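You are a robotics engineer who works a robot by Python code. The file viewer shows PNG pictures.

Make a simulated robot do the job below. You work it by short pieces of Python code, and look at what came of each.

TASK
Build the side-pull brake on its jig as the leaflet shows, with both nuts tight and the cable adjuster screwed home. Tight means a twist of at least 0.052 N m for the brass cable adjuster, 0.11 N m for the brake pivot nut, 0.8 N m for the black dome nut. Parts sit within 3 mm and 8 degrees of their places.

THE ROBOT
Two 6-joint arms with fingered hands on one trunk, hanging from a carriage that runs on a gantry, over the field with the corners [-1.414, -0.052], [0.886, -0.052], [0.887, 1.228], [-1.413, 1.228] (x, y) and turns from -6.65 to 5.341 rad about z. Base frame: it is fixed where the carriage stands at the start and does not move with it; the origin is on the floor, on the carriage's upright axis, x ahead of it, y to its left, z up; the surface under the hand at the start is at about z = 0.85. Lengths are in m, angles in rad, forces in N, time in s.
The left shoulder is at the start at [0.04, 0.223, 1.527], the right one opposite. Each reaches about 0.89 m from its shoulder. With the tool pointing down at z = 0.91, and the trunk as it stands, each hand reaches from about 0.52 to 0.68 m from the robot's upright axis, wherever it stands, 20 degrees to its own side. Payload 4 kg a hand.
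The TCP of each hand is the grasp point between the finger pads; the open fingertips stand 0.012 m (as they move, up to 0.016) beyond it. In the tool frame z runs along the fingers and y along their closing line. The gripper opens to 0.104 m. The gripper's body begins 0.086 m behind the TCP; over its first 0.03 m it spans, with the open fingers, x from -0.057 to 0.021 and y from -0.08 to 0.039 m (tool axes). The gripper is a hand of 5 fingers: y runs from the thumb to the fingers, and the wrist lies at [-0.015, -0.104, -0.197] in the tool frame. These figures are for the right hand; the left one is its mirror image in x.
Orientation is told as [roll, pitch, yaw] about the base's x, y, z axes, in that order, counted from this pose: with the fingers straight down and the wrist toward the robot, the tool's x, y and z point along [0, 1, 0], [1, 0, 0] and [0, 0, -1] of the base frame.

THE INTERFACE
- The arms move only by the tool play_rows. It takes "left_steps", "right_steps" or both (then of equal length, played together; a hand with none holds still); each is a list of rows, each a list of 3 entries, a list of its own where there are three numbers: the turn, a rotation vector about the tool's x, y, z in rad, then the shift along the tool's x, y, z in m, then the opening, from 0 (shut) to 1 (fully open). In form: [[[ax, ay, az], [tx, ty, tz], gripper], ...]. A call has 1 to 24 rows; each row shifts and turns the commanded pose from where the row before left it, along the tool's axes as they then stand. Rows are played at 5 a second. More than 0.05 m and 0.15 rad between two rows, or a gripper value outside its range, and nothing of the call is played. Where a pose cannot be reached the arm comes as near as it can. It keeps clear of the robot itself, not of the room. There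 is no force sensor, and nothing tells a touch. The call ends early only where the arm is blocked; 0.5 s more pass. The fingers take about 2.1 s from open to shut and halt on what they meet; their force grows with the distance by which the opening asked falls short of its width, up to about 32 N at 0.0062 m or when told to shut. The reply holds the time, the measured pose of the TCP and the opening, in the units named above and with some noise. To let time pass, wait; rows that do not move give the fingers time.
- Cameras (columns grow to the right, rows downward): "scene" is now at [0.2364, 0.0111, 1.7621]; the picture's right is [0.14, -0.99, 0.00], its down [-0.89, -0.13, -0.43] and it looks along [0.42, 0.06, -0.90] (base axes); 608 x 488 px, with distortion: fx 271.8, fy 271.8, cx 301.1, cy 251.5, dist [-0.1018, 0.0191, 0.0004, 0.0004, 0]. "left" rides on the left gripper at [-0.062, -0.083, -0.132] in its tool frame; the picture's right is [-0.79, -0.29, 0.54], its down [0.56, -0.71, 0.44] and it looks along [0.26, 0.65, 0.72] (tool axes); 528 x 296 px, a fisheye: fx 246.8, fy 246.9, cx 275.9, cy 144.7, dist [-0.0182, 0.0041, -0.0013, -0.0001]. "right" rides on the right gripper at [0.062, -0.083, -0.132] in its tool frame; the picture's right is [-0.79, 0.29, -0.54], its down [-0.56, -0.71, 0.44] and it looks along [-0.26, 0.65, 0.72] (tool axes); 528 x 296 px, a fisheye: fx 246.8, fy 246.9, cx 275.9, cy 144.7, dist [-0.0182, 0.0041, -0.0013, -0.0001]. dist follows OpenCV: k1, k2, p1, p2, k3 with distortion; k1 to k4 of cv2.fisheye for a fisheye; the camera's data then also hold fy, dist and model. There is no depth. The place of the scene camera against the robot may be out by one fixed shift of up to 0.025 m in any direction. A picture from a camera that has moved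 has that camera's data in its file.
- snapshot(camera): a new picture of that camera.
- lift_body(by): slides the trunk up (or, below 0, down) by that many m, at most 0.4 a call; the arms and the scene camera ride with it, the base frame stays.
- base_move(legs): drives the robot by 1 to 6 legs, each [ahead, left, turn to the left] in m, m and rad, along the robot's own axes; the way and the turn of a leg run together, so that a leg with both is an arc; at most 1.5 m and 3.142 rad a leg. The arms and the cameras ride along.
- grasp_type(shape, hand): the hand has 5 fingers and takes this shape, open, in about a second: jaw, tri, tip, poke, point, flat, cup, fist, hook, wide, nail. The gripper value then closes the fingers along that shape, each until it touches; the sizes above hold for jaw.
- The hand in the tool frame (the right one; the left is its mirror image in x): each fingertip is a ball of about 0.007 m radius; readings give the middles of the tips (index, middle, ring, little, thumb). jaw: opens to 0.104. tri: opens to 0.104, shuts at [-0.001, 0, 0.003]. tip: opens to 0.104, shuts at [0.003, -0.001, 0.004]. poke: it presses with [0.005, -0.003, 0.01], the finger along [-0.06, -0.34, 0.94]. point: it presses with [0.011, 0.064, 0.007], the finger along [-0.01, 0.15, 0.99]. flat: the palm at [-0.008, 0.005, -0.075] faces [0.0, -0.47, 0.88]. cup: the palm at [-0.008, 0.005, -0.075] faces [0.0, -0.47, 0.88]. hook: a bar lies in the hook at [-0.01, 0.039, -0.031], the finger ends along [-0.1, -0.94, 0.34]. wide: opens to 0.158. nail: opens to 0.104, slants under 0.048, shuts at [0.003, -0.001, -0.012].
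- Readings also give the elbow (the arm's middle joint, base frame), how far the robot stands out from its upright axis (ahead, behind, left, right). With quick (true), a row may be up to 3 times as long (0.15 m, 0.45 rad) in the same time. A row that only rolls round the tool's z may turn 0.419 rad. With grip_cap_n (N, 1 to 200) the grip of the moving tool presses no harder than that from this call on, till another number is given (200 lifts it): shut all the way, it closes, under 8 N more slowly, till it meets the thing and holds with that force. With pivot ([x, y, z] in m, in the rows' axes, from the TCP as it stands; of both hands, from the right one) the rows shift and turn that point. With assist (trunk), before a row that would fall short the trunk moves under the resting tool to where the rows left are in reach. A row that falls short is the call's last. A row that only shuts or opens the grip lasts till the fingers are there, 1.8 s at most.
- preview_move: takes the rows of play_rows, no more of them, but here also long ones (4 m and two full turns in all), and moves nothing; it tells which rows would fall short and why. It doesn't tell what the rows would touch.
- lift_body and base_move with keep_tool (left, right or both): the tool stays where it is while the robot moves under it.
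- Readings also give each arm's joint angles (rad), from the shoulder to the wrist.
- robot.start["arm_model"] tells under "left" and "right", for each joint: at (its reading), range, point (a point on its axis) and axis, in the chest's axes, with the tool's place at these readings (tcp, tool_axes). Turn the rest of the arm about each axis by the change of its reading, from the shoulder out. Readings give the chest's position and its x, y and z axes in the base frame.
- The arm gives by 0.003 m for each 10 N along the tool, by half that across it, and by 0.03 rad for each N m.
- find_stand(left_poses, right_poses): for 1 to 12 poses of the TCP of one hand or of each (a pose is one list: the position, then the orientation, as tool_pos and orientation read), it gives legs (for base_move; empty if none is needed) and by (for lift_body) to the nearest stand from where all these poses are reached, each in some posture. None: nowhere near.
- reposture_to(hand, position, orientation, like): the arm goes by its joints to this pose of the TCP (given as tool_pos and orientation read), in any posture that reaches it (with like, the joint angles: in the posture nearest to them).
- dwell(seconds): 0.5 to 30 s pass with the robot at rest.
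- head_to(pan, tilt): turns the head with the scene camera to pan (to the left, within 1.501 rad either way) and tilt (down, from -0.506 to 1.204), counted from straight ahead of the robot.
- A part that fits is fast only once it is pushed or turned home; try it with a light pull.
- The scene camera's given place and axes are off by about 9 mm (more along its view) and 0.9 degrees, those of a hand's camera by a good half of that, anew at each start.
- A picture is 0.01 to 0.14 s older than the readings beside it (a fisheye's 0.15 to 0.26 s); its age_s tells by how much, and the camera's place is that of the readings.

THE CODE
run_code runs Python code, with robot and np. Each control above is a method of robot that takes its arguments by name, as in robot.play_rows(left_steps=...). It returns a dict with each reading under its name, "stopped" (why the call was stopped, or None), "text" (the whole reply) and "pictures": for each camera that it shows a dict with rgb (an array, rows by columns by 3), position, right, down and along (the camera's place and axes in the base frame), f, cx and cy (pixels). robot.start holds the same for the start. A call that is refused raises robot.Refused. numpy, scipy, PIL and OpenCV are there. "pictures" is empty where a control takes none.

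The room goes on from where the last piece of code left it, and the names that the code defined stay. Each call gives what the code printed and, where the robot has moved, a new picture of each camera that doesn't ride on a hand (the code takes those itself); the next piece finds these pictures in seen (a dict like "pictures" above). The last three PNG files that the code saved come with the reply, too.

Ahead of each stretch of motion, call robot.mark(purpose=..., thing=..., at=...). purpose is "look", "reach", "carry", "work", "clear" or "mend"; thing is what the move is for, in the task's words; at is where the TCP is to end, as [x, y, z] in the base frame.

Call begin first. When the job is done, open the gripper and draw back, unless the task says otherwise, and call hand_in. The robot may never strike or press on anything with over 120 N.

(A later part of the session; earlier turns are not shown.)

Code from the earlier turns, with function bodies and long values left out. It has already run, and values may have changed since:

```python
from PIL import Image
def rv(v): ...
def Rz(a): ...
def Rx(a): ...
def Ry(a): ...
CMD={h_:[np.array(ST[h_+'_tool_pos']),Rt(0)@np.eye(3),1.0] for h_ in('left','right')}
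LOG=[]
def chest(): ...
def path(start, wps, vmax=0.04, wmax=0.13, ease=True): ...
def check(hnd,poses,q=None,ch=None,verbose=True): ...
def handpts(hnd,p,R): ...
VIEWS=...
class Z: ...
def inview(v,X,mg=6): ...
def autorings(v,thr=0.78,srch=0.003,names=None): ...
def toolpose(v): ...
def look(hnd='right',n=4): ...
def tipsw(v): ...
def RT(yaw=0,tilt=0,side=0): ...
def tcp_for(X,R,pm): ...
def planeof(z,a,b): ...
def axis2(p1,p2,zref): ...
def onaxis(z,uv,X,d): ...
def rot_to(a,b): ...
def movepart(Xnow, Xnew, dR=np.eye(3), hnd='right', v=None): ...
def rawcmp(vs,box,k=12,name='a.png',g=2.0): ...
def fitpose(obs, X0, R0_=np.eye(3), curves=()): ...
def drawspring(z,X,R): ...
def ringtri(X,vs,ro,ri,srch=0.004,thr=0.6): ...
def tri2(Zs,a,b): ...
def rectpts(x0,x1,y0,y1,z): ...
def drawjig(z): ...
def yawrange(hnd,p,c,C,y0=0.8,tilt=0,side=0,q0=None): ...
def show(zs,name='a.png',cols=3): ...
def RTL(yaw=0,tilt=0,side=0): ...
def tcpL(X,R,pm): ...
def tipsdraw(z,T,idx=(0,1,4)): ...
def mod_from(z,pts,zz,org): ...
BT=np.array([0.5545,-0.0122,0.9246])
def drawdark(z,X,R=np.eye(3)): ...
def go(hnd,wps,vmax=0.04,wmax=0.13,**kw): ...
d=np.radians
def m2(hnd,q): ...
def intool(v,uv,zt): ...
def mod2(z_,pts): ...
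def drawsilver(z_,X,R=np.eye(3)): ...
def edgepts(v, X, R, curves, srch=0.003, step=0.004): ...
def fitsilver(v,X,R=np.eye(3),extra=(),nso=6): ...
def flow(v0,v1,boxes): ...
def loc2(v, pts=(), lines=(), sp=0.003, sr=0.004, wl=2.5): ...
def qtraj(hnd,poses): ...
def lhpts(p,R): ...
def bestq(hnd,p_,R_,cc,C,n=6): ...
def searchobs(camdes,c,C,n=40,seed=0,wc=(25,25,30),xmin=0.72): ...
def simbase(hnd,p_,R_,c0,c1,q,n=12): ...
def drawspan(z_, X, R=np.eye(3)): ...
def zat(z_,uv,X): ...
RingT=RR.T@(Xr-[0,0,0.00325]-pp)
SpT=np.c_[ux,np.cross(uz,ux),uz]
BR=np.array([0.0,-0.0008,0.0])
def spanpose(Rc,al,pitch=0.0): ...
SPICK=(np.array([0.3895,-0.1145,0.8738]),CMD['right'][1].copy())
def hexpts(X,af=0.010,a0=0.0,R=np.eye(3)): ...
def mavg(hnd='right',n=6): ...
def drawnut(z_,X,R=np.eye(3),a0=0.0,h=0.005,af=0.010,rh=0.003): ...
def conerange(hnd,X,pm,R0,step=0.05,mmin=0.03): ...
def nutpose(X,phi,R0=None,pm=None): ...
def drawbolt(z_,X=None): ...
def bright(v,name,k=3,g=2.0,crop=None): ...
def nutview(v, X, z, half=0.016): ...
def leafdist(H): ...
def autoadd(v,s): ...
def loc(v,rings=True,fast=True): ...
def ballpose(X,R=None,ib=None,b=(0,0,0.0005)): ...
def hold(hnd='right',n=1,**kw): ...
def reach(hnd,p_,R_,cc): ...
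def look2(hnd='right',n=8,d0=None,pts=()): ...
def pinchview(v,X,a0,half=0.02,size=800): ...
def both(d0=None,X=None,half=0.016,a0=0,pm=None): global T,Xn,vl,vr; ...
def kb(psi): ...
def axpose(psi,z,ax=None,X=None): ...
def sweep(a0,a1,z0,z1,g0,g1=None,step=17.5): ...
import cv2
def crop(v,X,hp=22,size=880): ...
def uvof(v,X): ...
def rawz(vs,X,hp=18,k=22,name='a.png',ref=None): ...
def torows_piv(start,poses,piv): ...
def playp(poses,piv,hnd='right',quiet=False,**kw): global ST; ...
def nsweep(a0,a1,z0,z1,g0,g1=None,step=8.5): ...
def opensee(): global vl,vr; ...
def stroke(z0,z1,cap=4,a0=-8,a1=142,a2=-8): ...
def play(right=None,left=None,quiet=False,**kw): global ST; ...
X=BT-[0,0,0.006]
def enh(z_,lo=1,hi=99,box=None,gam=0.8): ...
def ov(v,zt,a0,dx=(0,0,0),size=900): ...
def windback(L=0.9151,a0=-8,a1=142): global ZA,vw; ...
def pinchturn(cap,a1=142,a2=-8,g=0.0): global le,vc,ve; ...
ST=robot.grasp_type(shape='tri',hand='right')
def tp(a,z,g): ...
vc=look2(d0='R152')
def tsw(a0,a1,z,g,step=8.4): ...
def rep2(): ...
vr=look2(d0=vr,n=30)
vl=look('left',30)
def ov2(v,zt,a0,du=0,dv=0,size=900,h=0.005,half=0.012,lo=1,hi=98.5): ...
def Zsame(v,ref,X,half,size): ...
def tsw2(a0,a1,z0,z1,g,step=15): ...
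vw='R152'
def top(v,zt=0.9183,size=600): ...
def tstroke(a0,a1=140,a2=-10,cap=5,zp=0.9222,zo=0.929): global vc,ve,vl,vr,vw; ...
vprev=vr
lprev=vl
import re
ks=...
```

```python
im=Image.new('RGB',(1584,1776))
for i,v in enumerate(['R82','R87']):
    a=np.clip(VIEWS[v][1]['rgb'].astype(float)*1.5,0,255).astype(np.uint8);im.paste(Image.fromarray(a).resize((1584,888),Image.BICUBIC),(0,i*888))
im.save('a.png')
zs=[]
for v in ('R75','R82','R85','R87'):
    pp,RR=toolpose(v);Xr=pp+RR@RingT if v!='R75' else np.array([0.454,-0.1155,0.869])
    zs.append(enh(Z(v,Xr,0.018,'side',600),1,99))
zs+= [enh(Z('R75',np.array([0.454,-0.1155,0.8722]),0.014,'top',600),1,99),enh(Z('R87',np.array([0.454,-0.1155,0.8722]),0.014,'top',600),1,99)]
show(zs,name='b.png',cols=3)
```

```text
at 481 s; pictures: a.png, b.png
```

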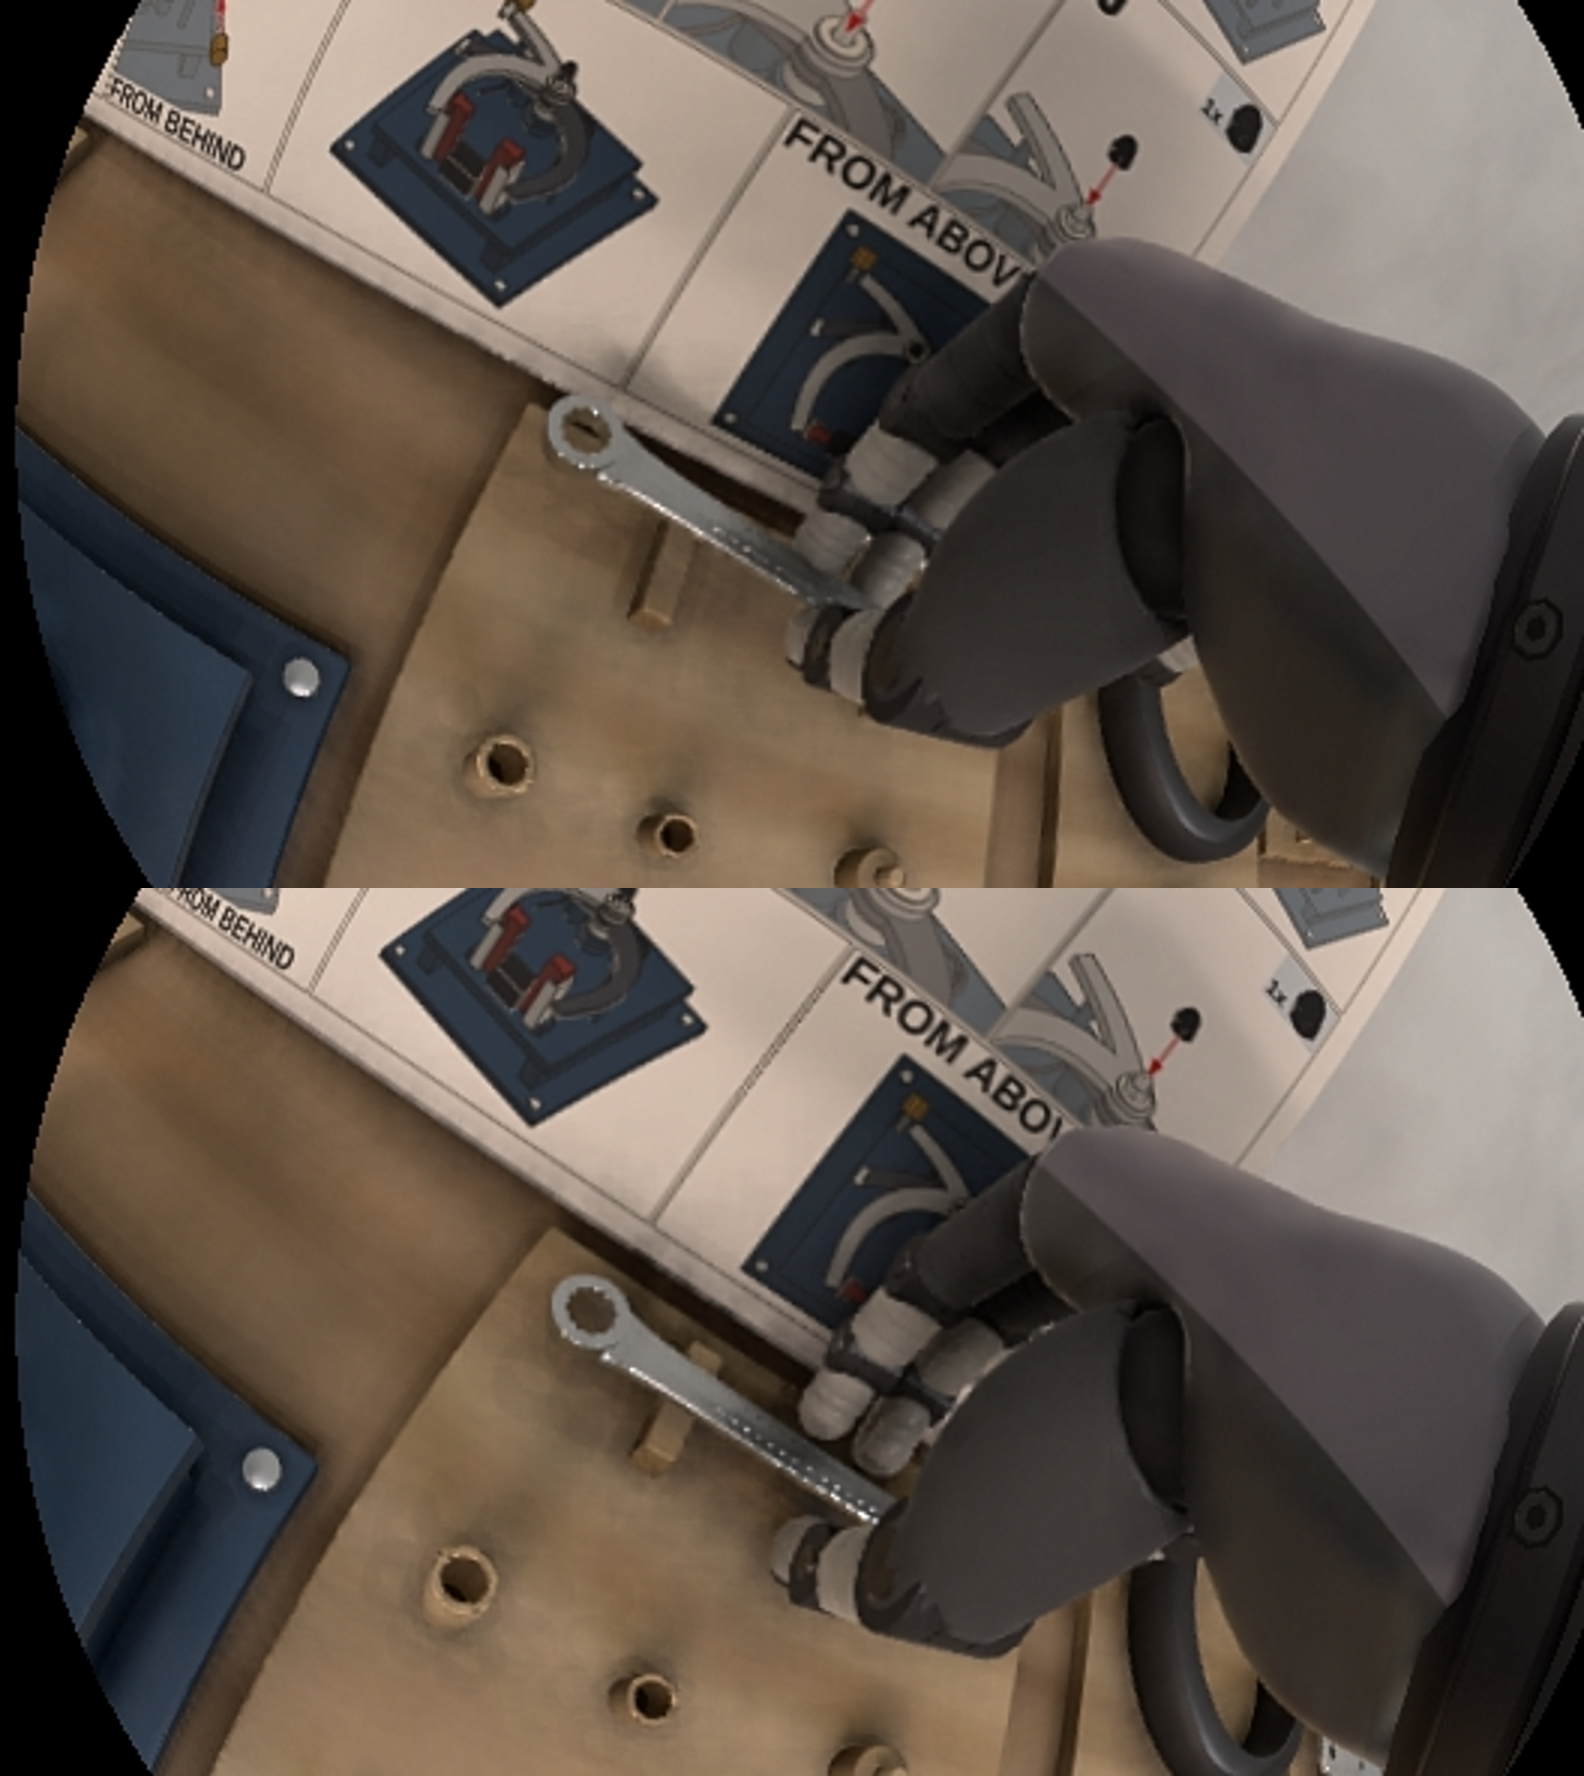

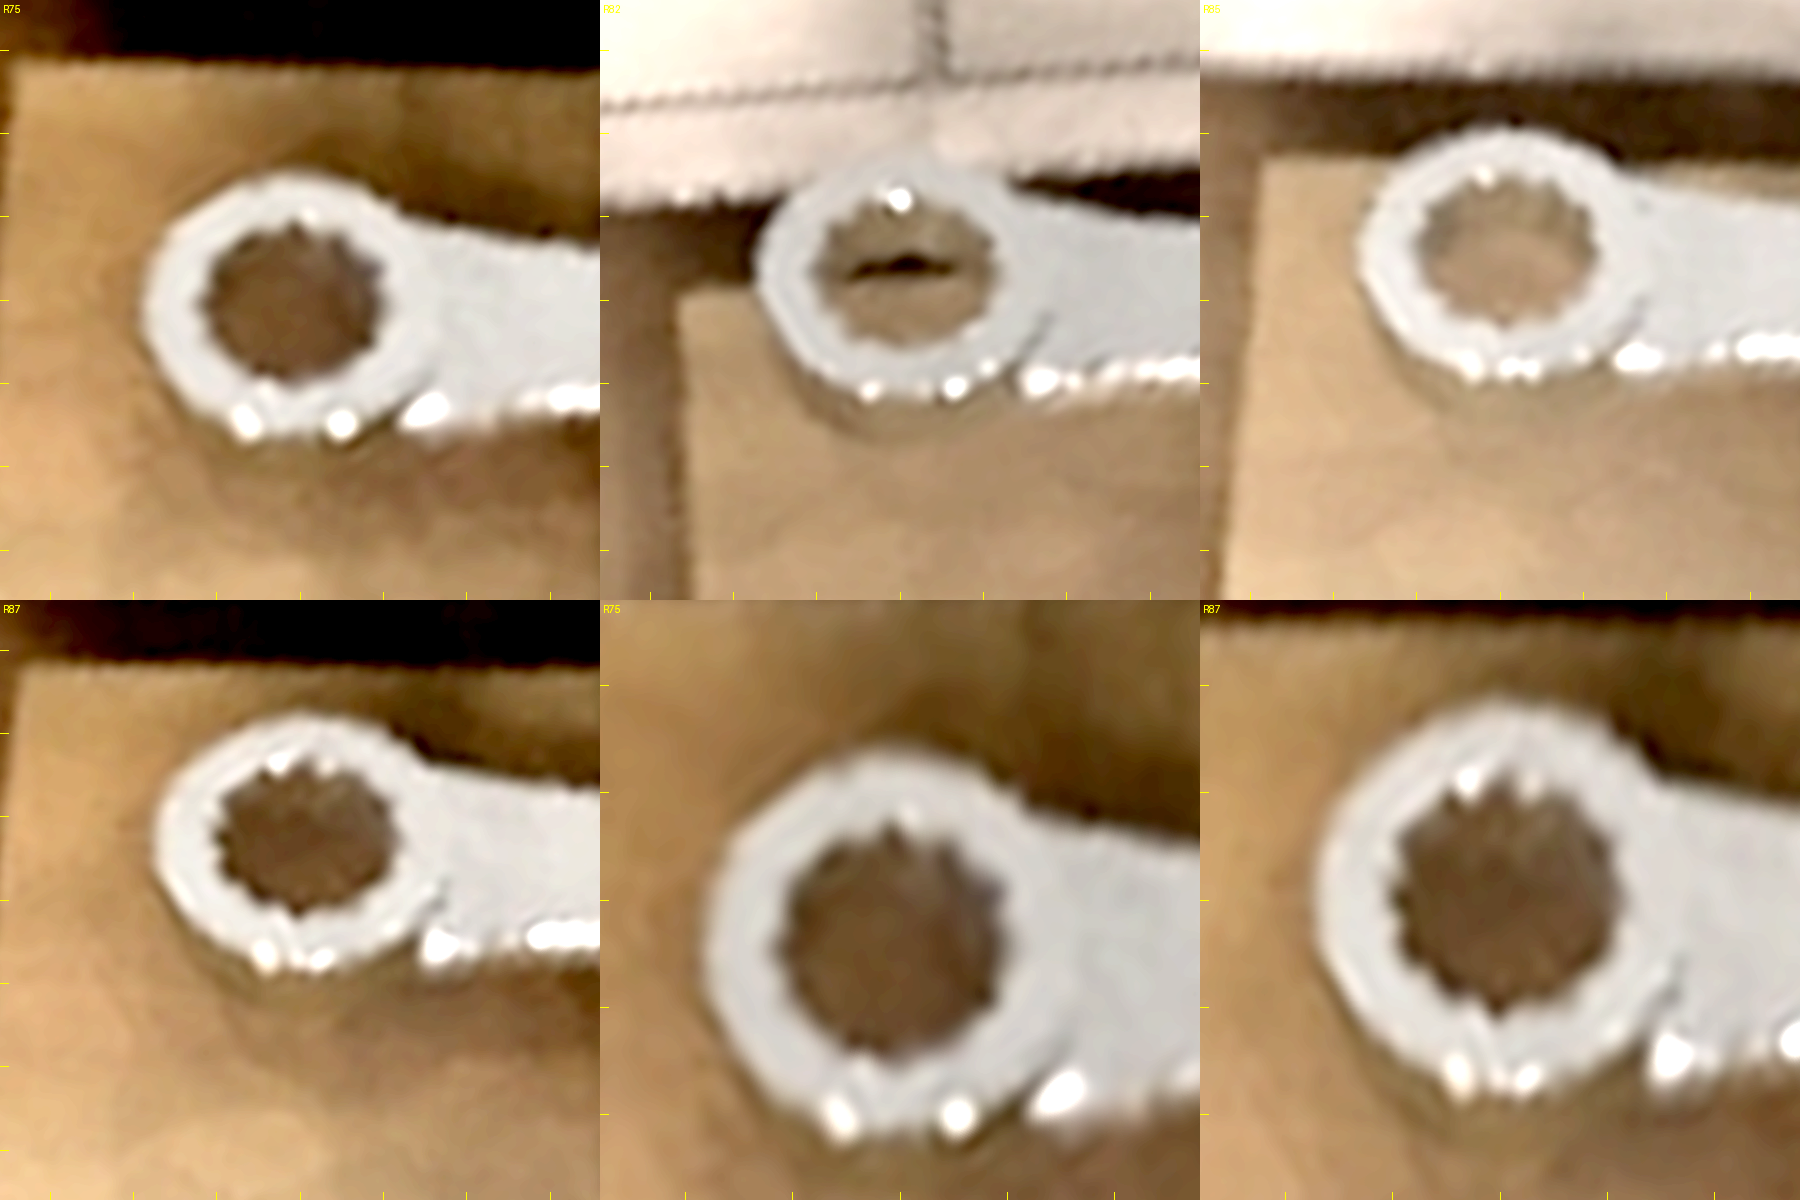

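```python
robot.mark(purpose='reach',thing='spanner',at=[0.3895,-0.1145,0.8738])
p,R,g=CMD['right']
go('right',[(p+[0,0,0.022],R,0.2,0.015),(None,None,None)],quiet=True)
vn1=look2(d0=vr,n=20)
wps=[(np.array([0.46,-0.075,0.945]),Rz(d(8))@SPICK[1],0.2),(SPICK[0]+[0,0.002,0.022],SPICK[1],0.2,0.03),(None,None,None),(None,None,None)]
poses=path(CMD['right'],wps);check('right',poses)
print(min(leafdist(handpts('right',p_,R_))[0].min() for p_,R_,g_ in poses))
go('right',wps)
vs1=look2(n=12)
RC0=np.array([0.4539,-0.1158,0.869])
show([enh(Z(vn1,np.r_[BT[:2],0.917],0.011,'top',900),1,98.5),drawspan(Z(vs1,np.array([0.42,-0.1155,0.8707]),0.05,'top',900),RC0)],cols=2)
```

```text
R179 ['scr_bl', 'scr_fl'] delta [ 0.   0.5 -0.8 -0.6 -1.2 -1.8] tool-cmd [ 3.8 -0.7 -0.9] [-3.  -0.2  1.6]
check right n 9 err 0.0000 margin 0.31 jump 0.12 q [-0.1   0.31  1.33  0.4  -0.55 -0.12]
0.017578712055453326
right t 483.5 cmd [ 0.3895 -0.1125  0.8958] meas-cmd mm [ 4.  -0.3 -0.1] rot mrad [-4. -6.  2.] w 0.0226 chest z 1.5494 stopped None
R180 ['scr_br'] delta [-0.3  0.4 -0.1 -0.9 -0.9 -0.1] tool-cmd [ 2.7 -1.5 -1. ] [-3.7 -5.4 -2. ]
at 484 s; pictures: scene, a.png
```

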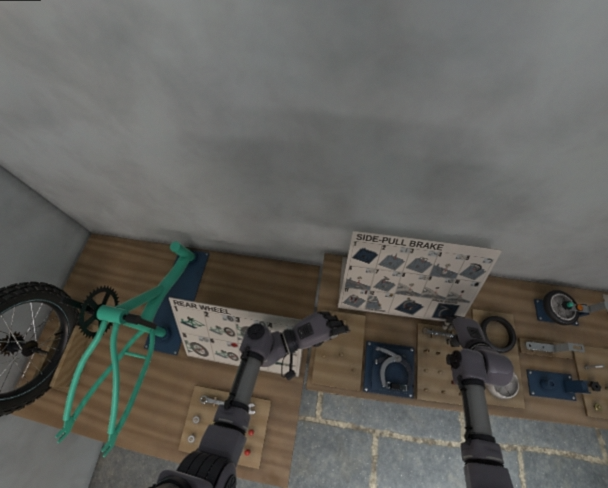

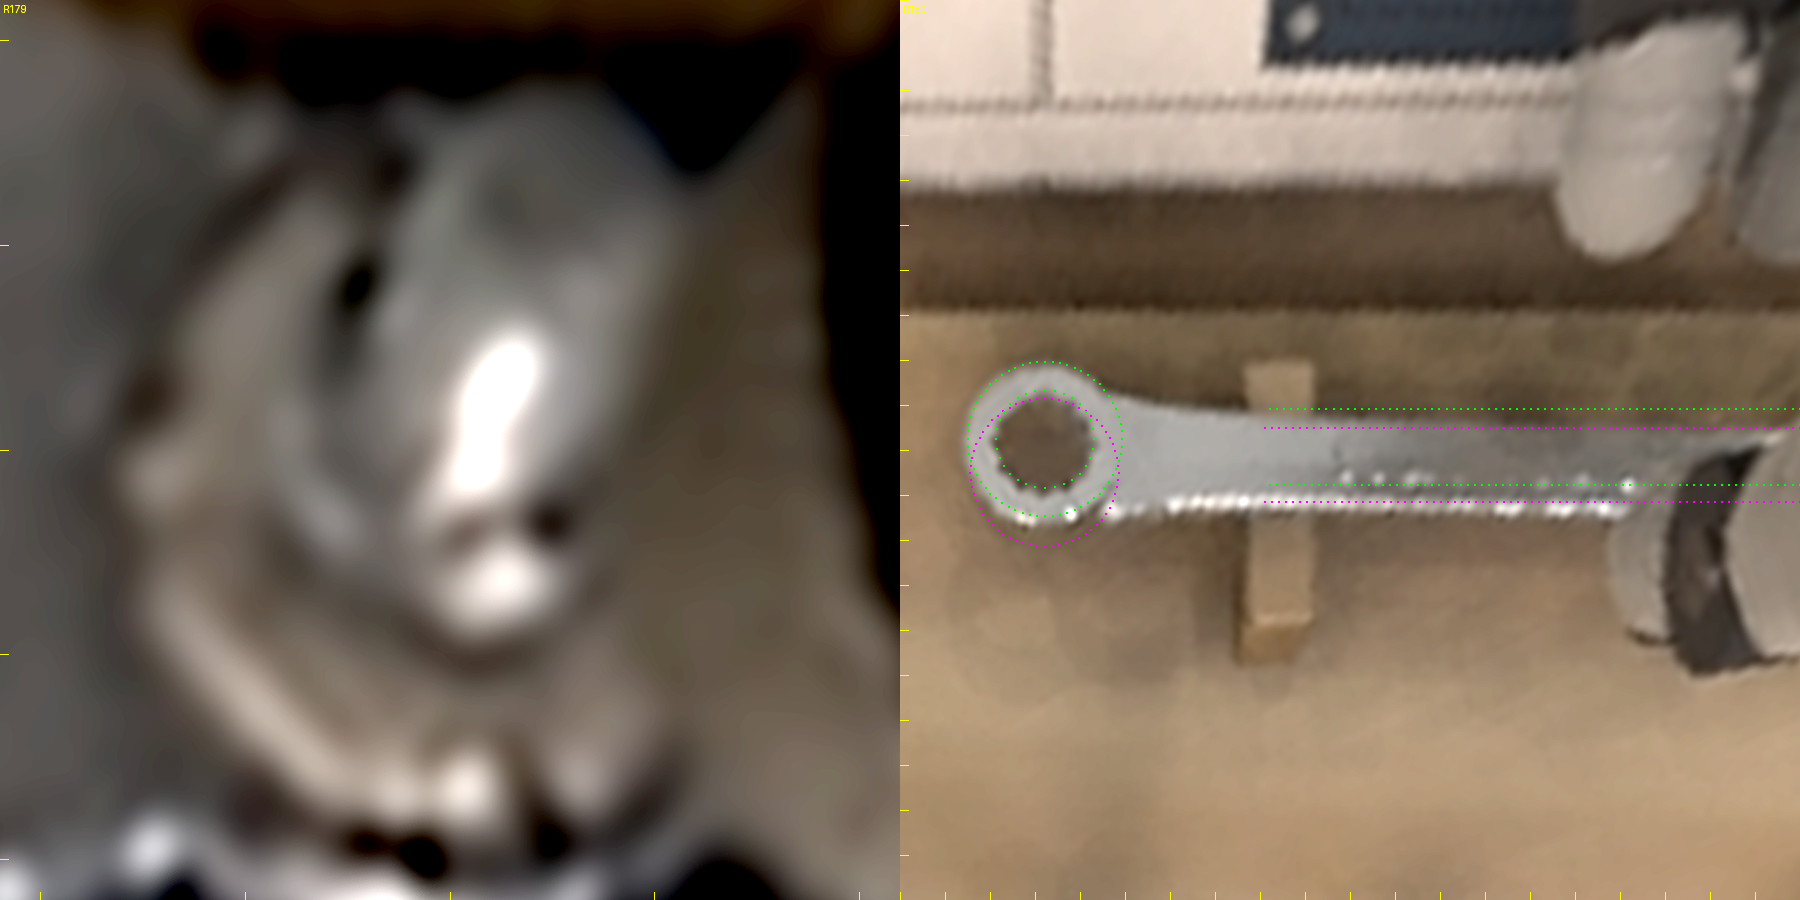

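```python
for v in ('R76','R77','R80','R81','R82','R86','R87'):print(v,toolpose(v)[0].round(4),VIEWS[v][1]['cmd'][0].round(4))
pz=toolpose('R81')[0][2]
tgt=np.array([0.3865,-0.1137,pz+0.0012])
go('right',[(tgt,SPICK[1],0.2,0.009),(None,None,None),(None,None,None)])
vs2=look2(d0=vs1,n=12);pp,RR=toolpose(vs2);print(pp,'ring in tool',RR.T@(np.array([0.4541,-0.1154,0.869])-pp))
Xh=np.array([0.42,-0.1155,0.8707])
show([drawspan(Z(vs2,Xh,0.05,'top',900),np.array([0.4541,-0.1154,0.869]),Rz(d(-1))),Z('R81',Xh,0.05,'top',900)],cols=2)
```

```text
R76 [ 0.3902 -0.1135  0.8753] [ 0.3897 -0.1124  0.873 ]
R77 [ 0.3899 -0.1136  0.8707] [ 0.3897 -0.1128  0.8714]
R80 [ 0.3889 -0.1136  0.8699] [ 0.3897 -0.1118  0.8705]
R81 [ 0.3953 -0.1147  0.8739] [ 0.3952 -0.1137  0.8738]
R82 [ 0.3951 -0.1127  0.8906] [ 0.3952 -0.1117  0.8918]
R86 [ 0.3893 -0.114   0.8752] [ 0.3895 -0.1132  0.8738]
R87 [ 0.3892 -0.1146  0.8723] [ 0.3895 -0.1132  0.8727]
right t 484.8 cmd [ 0.3865 -0.1137  0.8751] meas-cmd mm [ 4.8 -1.3 -0.7] rot mrad [-4. -4.  2.] w 0.0226 chest z 1.5494 stopped None
R181 ['scr_br'] delta [-0.7  0.4 -0.2 -1.  -1.8  0.1] tool-cmd [ 3.3 -1.9  0.6] [-4.  -6.4  0.7]
[ 0.3898 -0.1156  0.8756] ring in tool [ 0.0643 -0.0011  0.0066]
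at 485 s; pictures: scene, a.png
```

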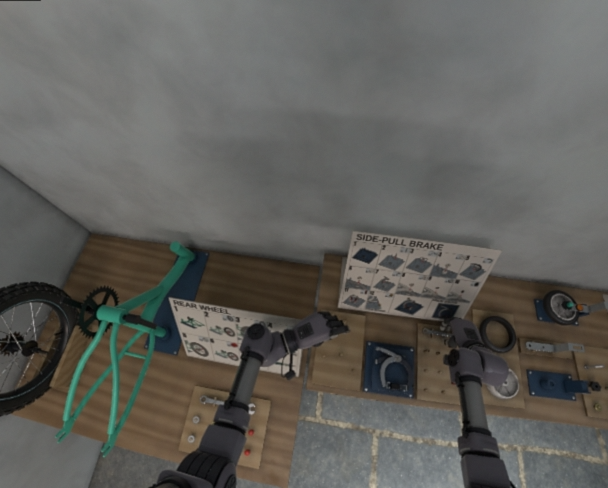

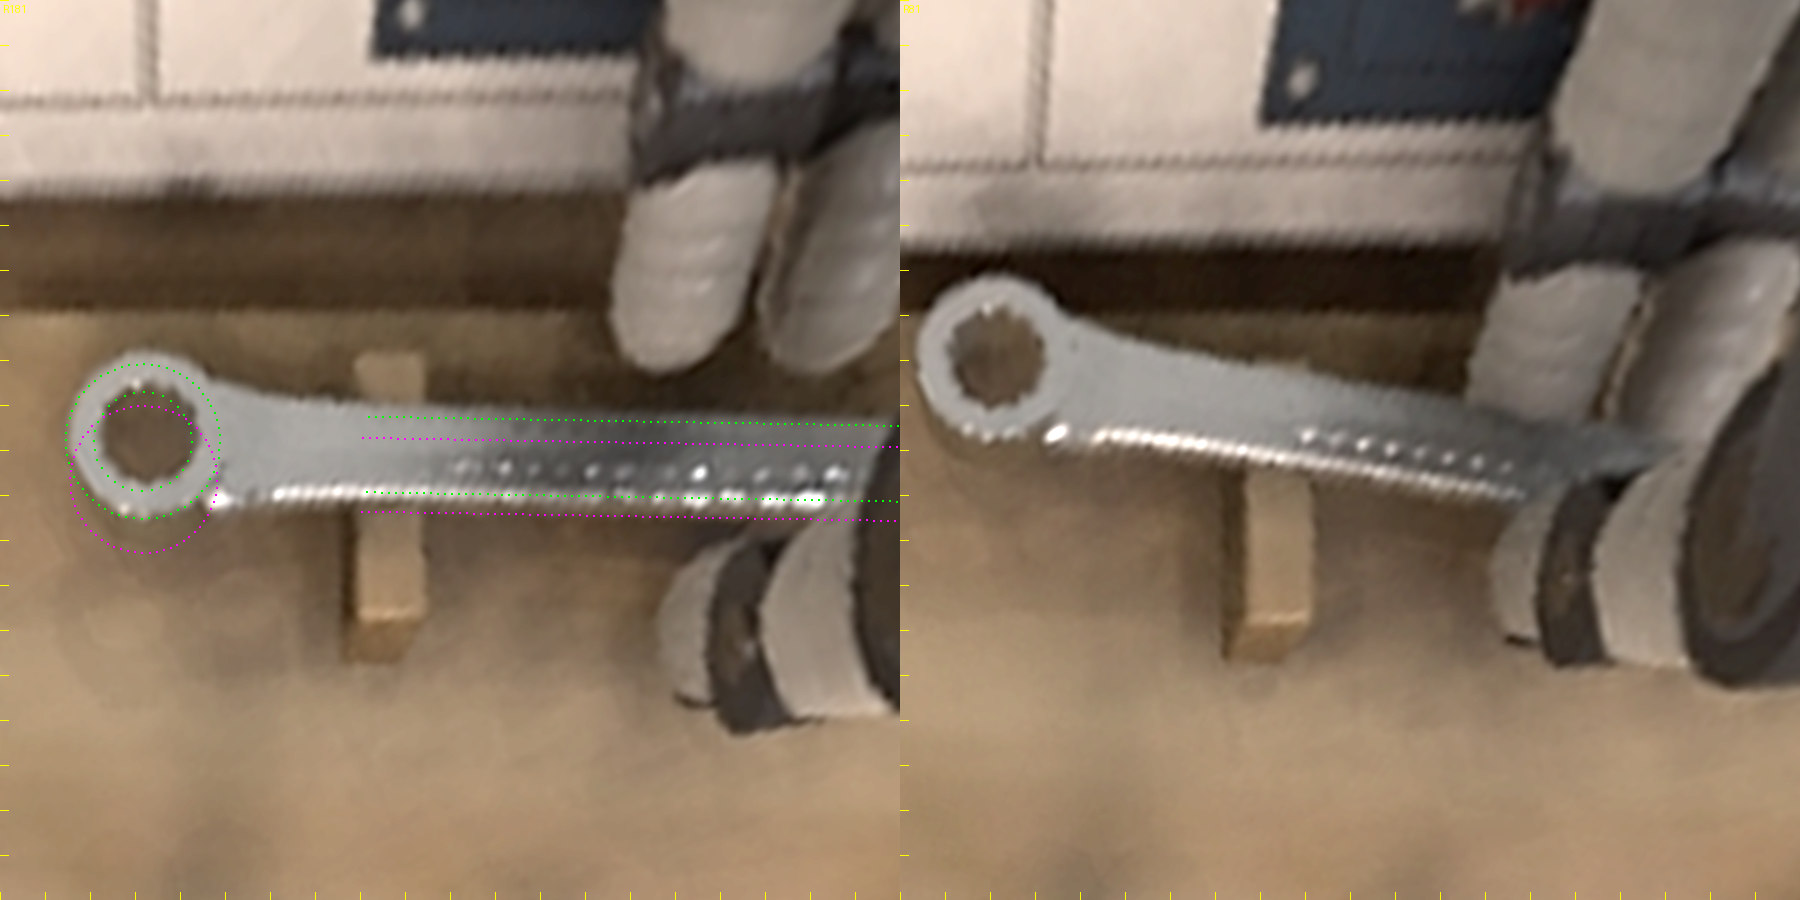

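```python
print(mavg(n=3))
p,R,g=CMD['right']
p1=p-[0,0,0.0008]
play(right=[(p1,R,0.13),(p1,R,0.04),(p1,R,0.04)],grip_cap_n=8);print(np.array(ST['right_fingertips'])[[0,1,4]].tolist())
vs3=look2(d0=vs2,n=12)
robot.mark(purpose='carry',thing='spanner',at=[0.515,-0.064,0.935])
go('right',[(p1+[0,0.002,0.018],R,0.04,0.006),(None,None,None),(None,None,None)])
vs4=look2(d0=vs3,n=16)
def spanview(v,size=900,half=0.05):
    pp,RR=toolpose(v);Xr=pp+RR@RingT;Rs=RR@SpT
    return drawspan(Z(v,Xr+Rs@[-0.034,0,0.0017],half,'top',size),Xr,Rs)
show([spanview(vs3),spanview(vs4)],cols=2)
```

```text
(array([4.3352, 0.0035, 0.4117]), array([-3.3486, -6.8083,  0.9481]))
right t 487.3 cmd [ 0.3865 -0.1137  0.8743] meas-cmd mm [ 3.  -0.7 -1.2] rot mrad [-4. -4.  2.] w 0.0082 chest z 1.5494 stopped None
[[0.0058, 0.0105, 0.0037], [-0.0101, 0.0106, 0.0037], [-0.0003, -0.0103, 0.0019]]
R182 ['scr_br'] delta [-0.2  0.6 -0.1 -1.6 -0.6 -0.3] tool-cmd [ 3.2 -0.9  0.1] [-0.3 -7.   0.3]
right t 488.7 cmd [ 0.3865 -0.1117  0.8923] meas-cmd mm [ 4.  -0.5 -2.1] rot mrad [-2. -6.  1.] w 0.0082 chest z 1.5494 stopped None
R183 ['scr_br'] delta [ 0.1  0.9 -0.1 -2.2  0.1 -0.6] tool-cmd [ 2.6 -0.4 -0.2] [-0.8 -3.6 -0.8]
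at 489 s; pictures: scene, a.png
```

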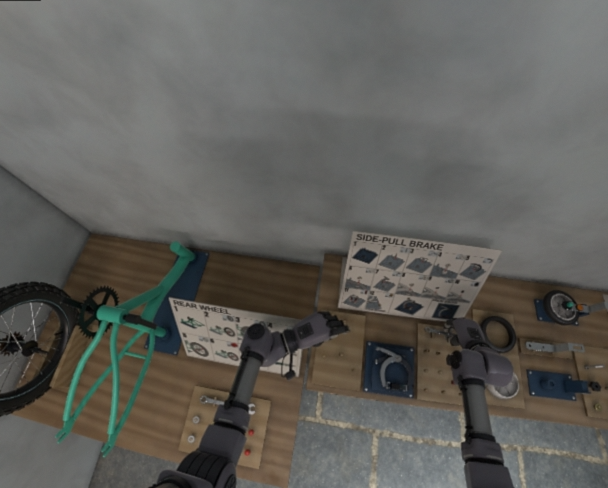

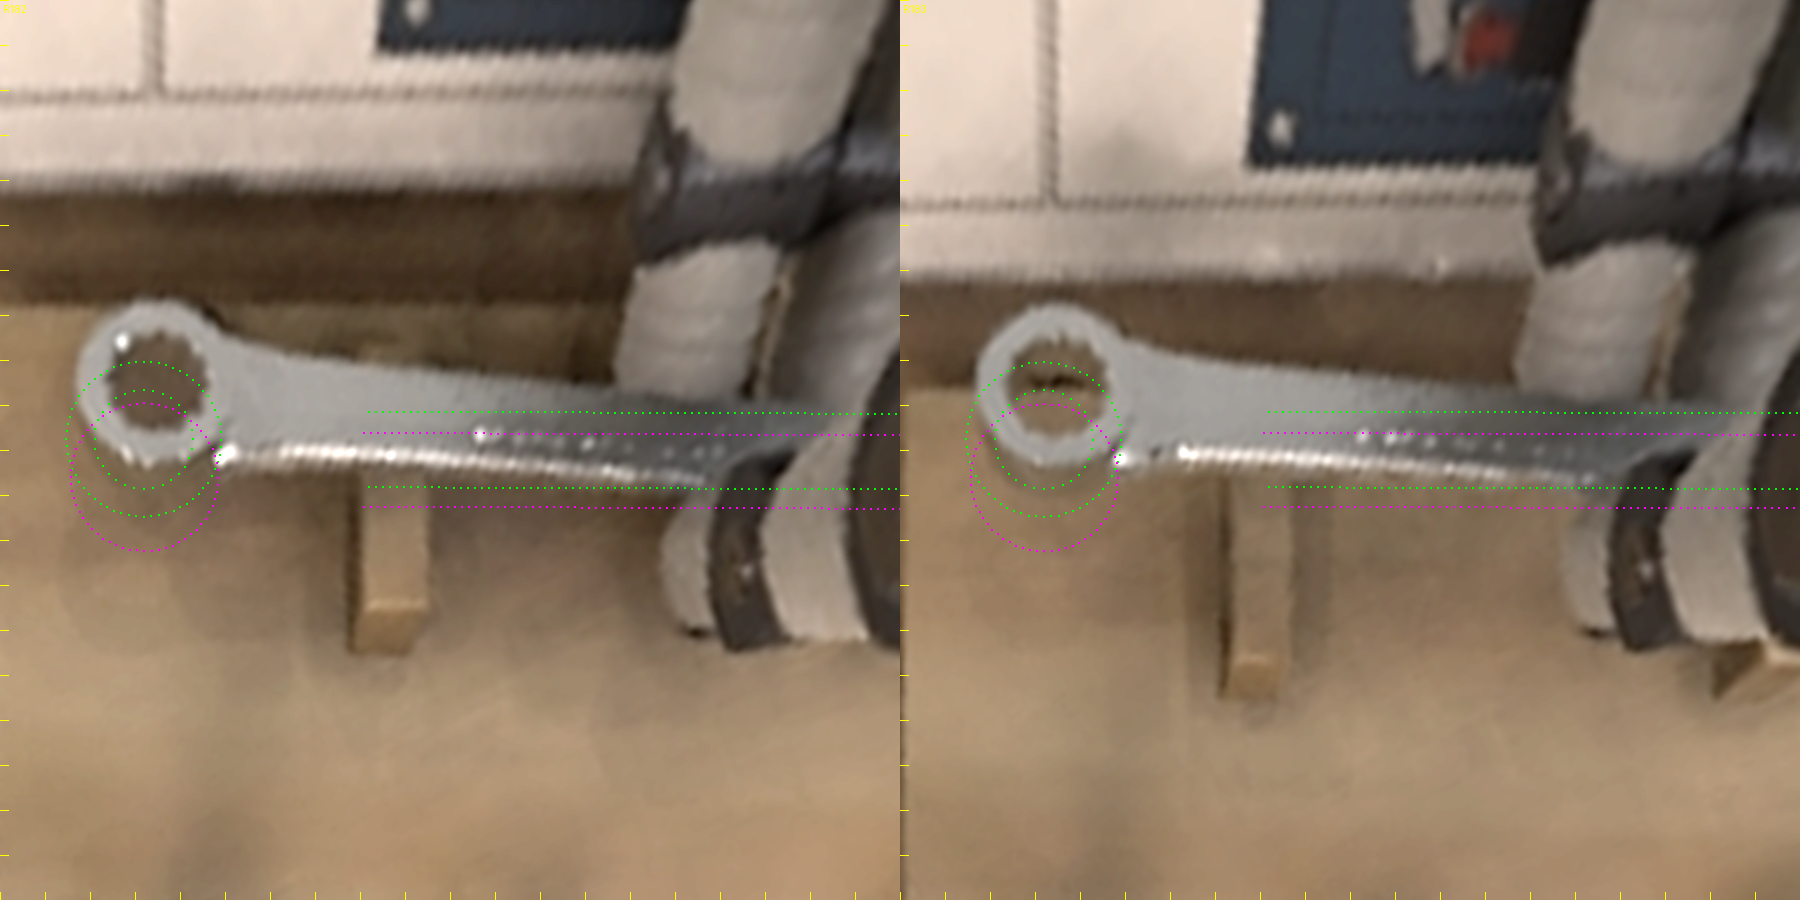

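```python
RingT0,SpT0=RingT.copy(),SpT.copy()
pp,RR=toolpose(vs4);Xr=pp+RR@RingT+[-0.0011,-0.0061,0];RingT=RR.T@(Xr-pp);SpT=RR.T@Rz(d(-4.5))@RR@SpT
print(RingT,SpT,'tilt of spanner now',(RR@SpT)[:,2])
BR=np.array([0.003,-0.0005,-0.001]);RB=rv([0.004,0.005,0])
def spanpose(Rc,al,pitch=0.0,roll=0.0):
    Rs=Rz(al)@Ry(pitch)@Rx(roll);R=Rs@SpT.T
    return np.array(Rc)-R@RingT-BR,RB@R
for al in (-30,-10,20,53,83):
    p,R=spanpose([BT[0],BT[1],0.917],d(al));print(al,p.round(3),reach('right',p,R,chest()[0]),leafdist(handpts('right',p,R))[0].min().round(3))
p1,R1=spanpose([0.50,-0.075,0.94],d(20));p2,R2=spanpose([BT[0],BT[1],0.9335],d(56))
wps=[(CMD['right'][0]+[0.01,0.01,0.025],CMD['right'][1],0.04,0.015),(p1,R1,0.04,0.025),(p2+[0,0,0.004],R2,0.04,0.02),(p2,R2,0.04),(None,None,None),(None,None,None)]
poses=path(CMD['right'],wps,wmax=0.1);check('right',poses)
go('right',wps,wmax=0.1)
vr=look2(d0=vs4,n=20);vl=look('left',20)
def spanboth(Xc=None,half=0.02):
    pp,RR=toolpose(vr);Xr=pp+RR@RingT;Rs=RR@SpT;print('ring',Xr.round(4),'al',np.degrees(np.arctan2(Rs[1,0],Rs[0,0])).round(1),'up',Rs[:,2].round(3))
    Xc=BT if Xc is None else Xc
    show([enh(Z(vr,Xc,half,'side',800),0.5,99.5),enh(Z(vl,Xc,half,'side',800),0.5,99.5),drawbolt(drawspan(Z(vr,Xc,half,'side',800),Xr,Rs)),drawbolt(drawspan(Z(vl,Xc,half,'side',800),Xr,Rs))],cols=2)
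spanboth()
```

```text
[0.0638 0.005  0.005 ] [[ 0.9976  0.0689 -0.0068]
 [ 0.0691 -0.9966  0.0441]
 [-0.0037 -0.0445 -0.999 ]] tilt of spanner now [-0.0036  0.001   1.    ]
-30 [0.496 0.021 0.923] (np.float64(0.0), np.float64(0.15), np.float64(1.68)) 0.145
-10 [0.489 0.    0.923] (np.float64(0.0), np.float64(0.27), np.float64(1.73)) 0.127
20 [ 0.491 -0.033  0.923] (np.float64(0.0), np.float64(0.45), np.float64(1.73)) 0.094
53 [ 0.512 -0.062  0.923] (np.float64(0.0), np.float64(0.5), np.float64(1.58)) 0.066
83 [ 0.543 -0.075  0.923] (np.float64(0.0), np.float64(0.42), np.float64(1.38)) 0.072
check right n 17 err 0.0000 margin 0.51 jump 0.12 q [-0.13  0.33  1.63  0.95 -1.17 -1.18]
right t 492.2 cmd [ 0.5151 -0.0643  0.9397] meas-cmd mm [ 4.4 -0.4 -2. ] rot mrad [-9. -1.  5.] w 0.0082 chest z 1.5494 stopped None
R184 ['scr_br', 'scr_fr'] delta [-0.6 -0.1 -0.  -0.2 -1.2 -0.3] tool-cmd [ 3.8  0.2 -1.2] [-6.7 -2.   3.6]
ring [ 0.5551 -0.0114  0.933 ] al 56.2 up [0.003 0.003 1.   ]
at 492 s; pictures: scene, a.png
```

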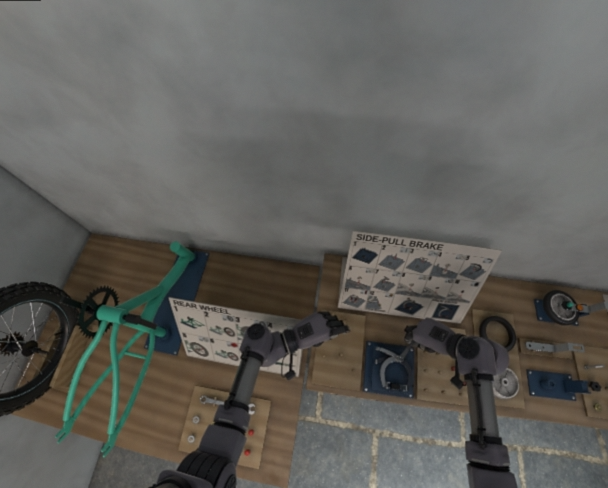

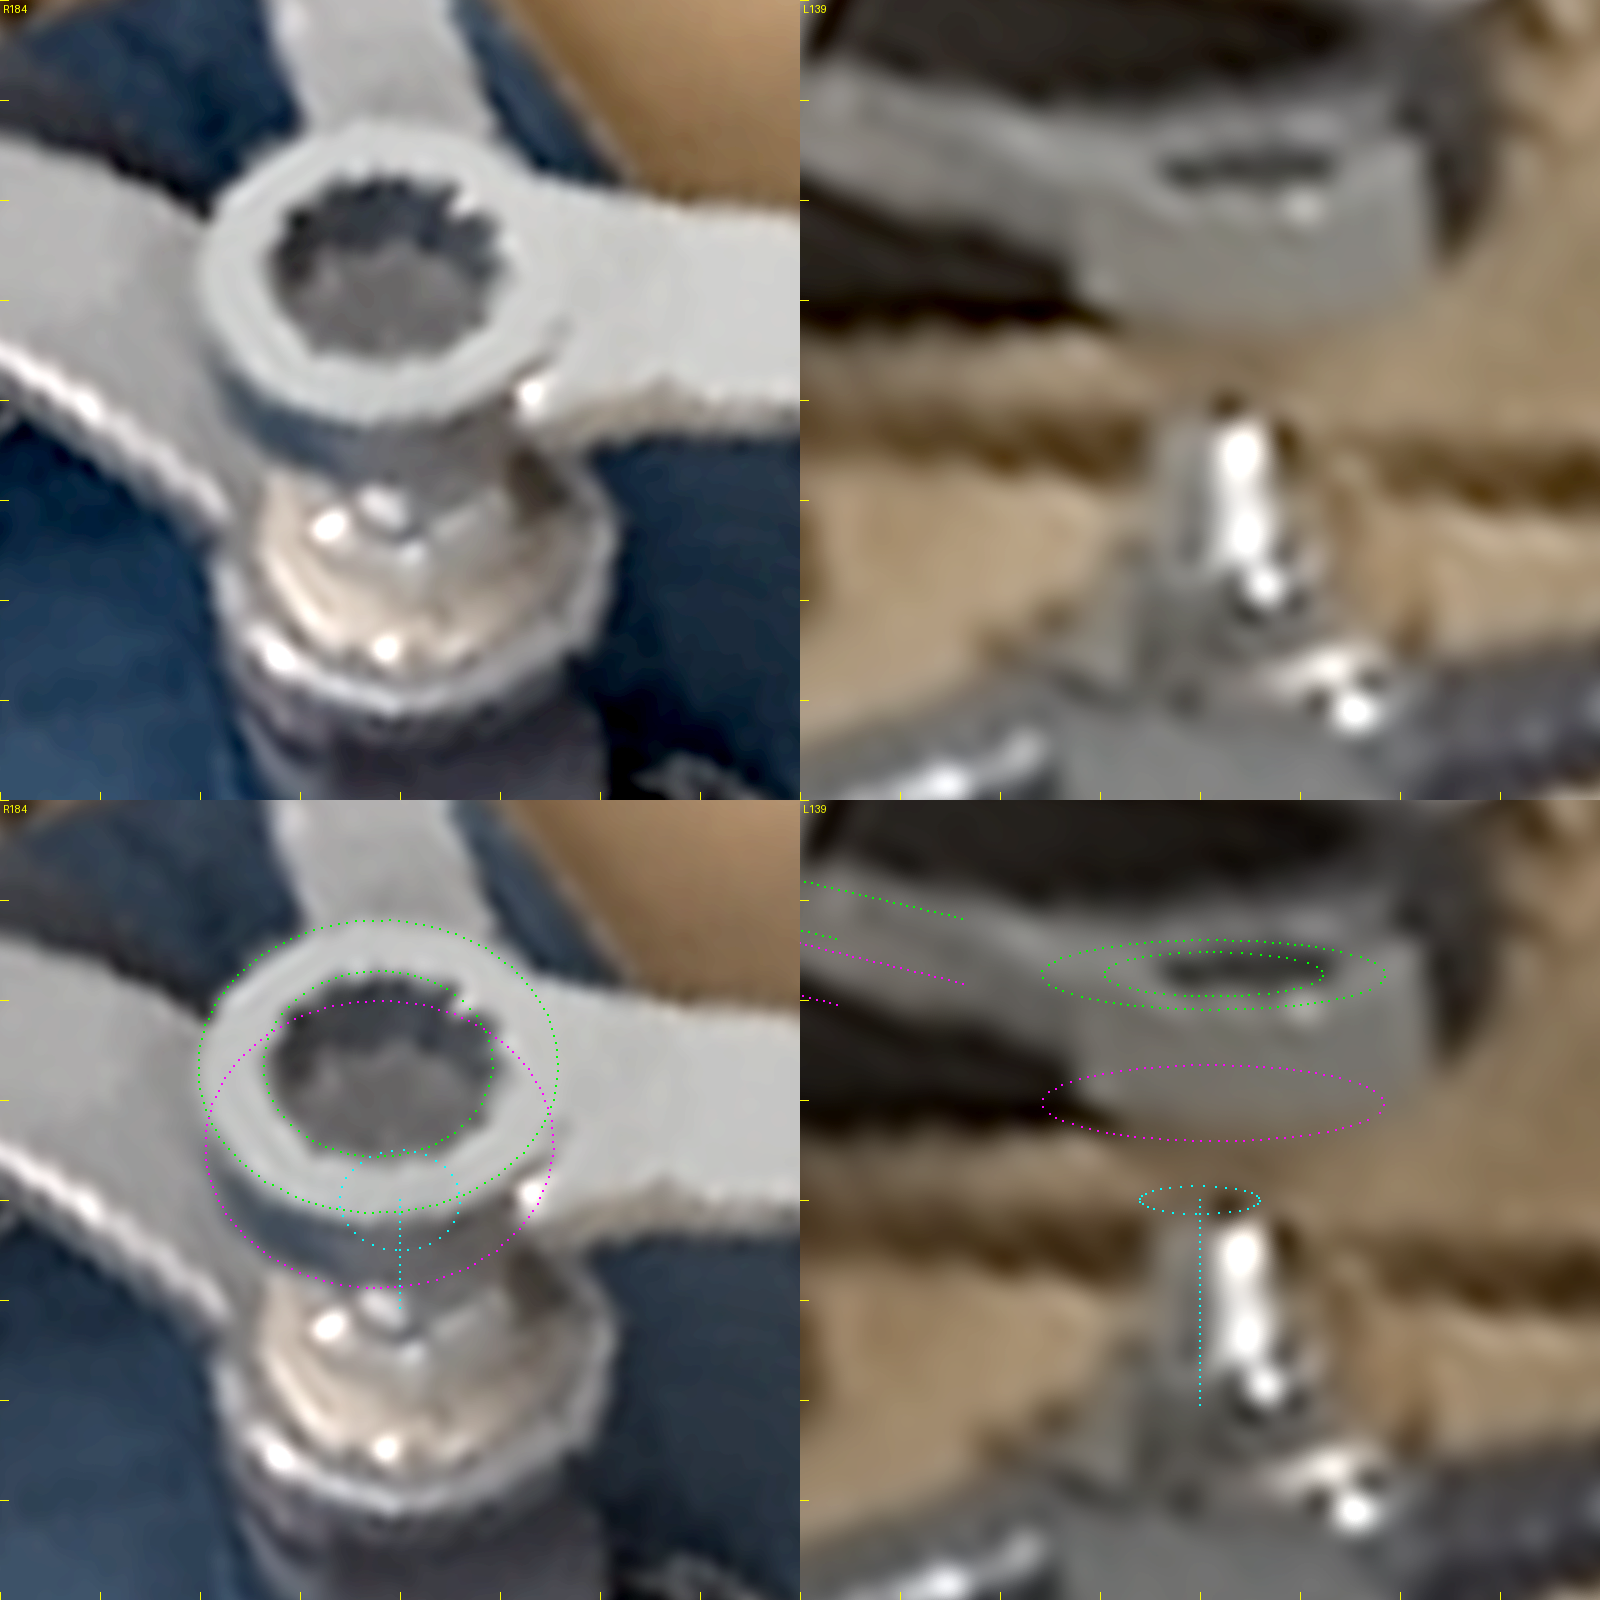

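```python
def clahe(z_,clip=3.0):
    a=np.array(z_.im);lab=cv2.cvtColor(a,cv2.COLOR_RGB2LAB);lab[...,0]=cv2.createCLAHE(clip,(3,3)).apply(lab[...,0]);z_.im.paste(Image.fromarray(cv2.cvtColor(lab,cv2.COLOR_LAB2RGB)));return z_
zs=[clahe(Z(v,np.r_[BT[:2],0.917],0.011,'top',600)) for v in ('R175','R176','R178','R179','R184')]
zs.append(clahe(Z(vl,np.r_[BT[:2],0.917],0.011,'side',600)))
show(zs,cols=3)
```

```text
at 492 s; pictures: a.png
```

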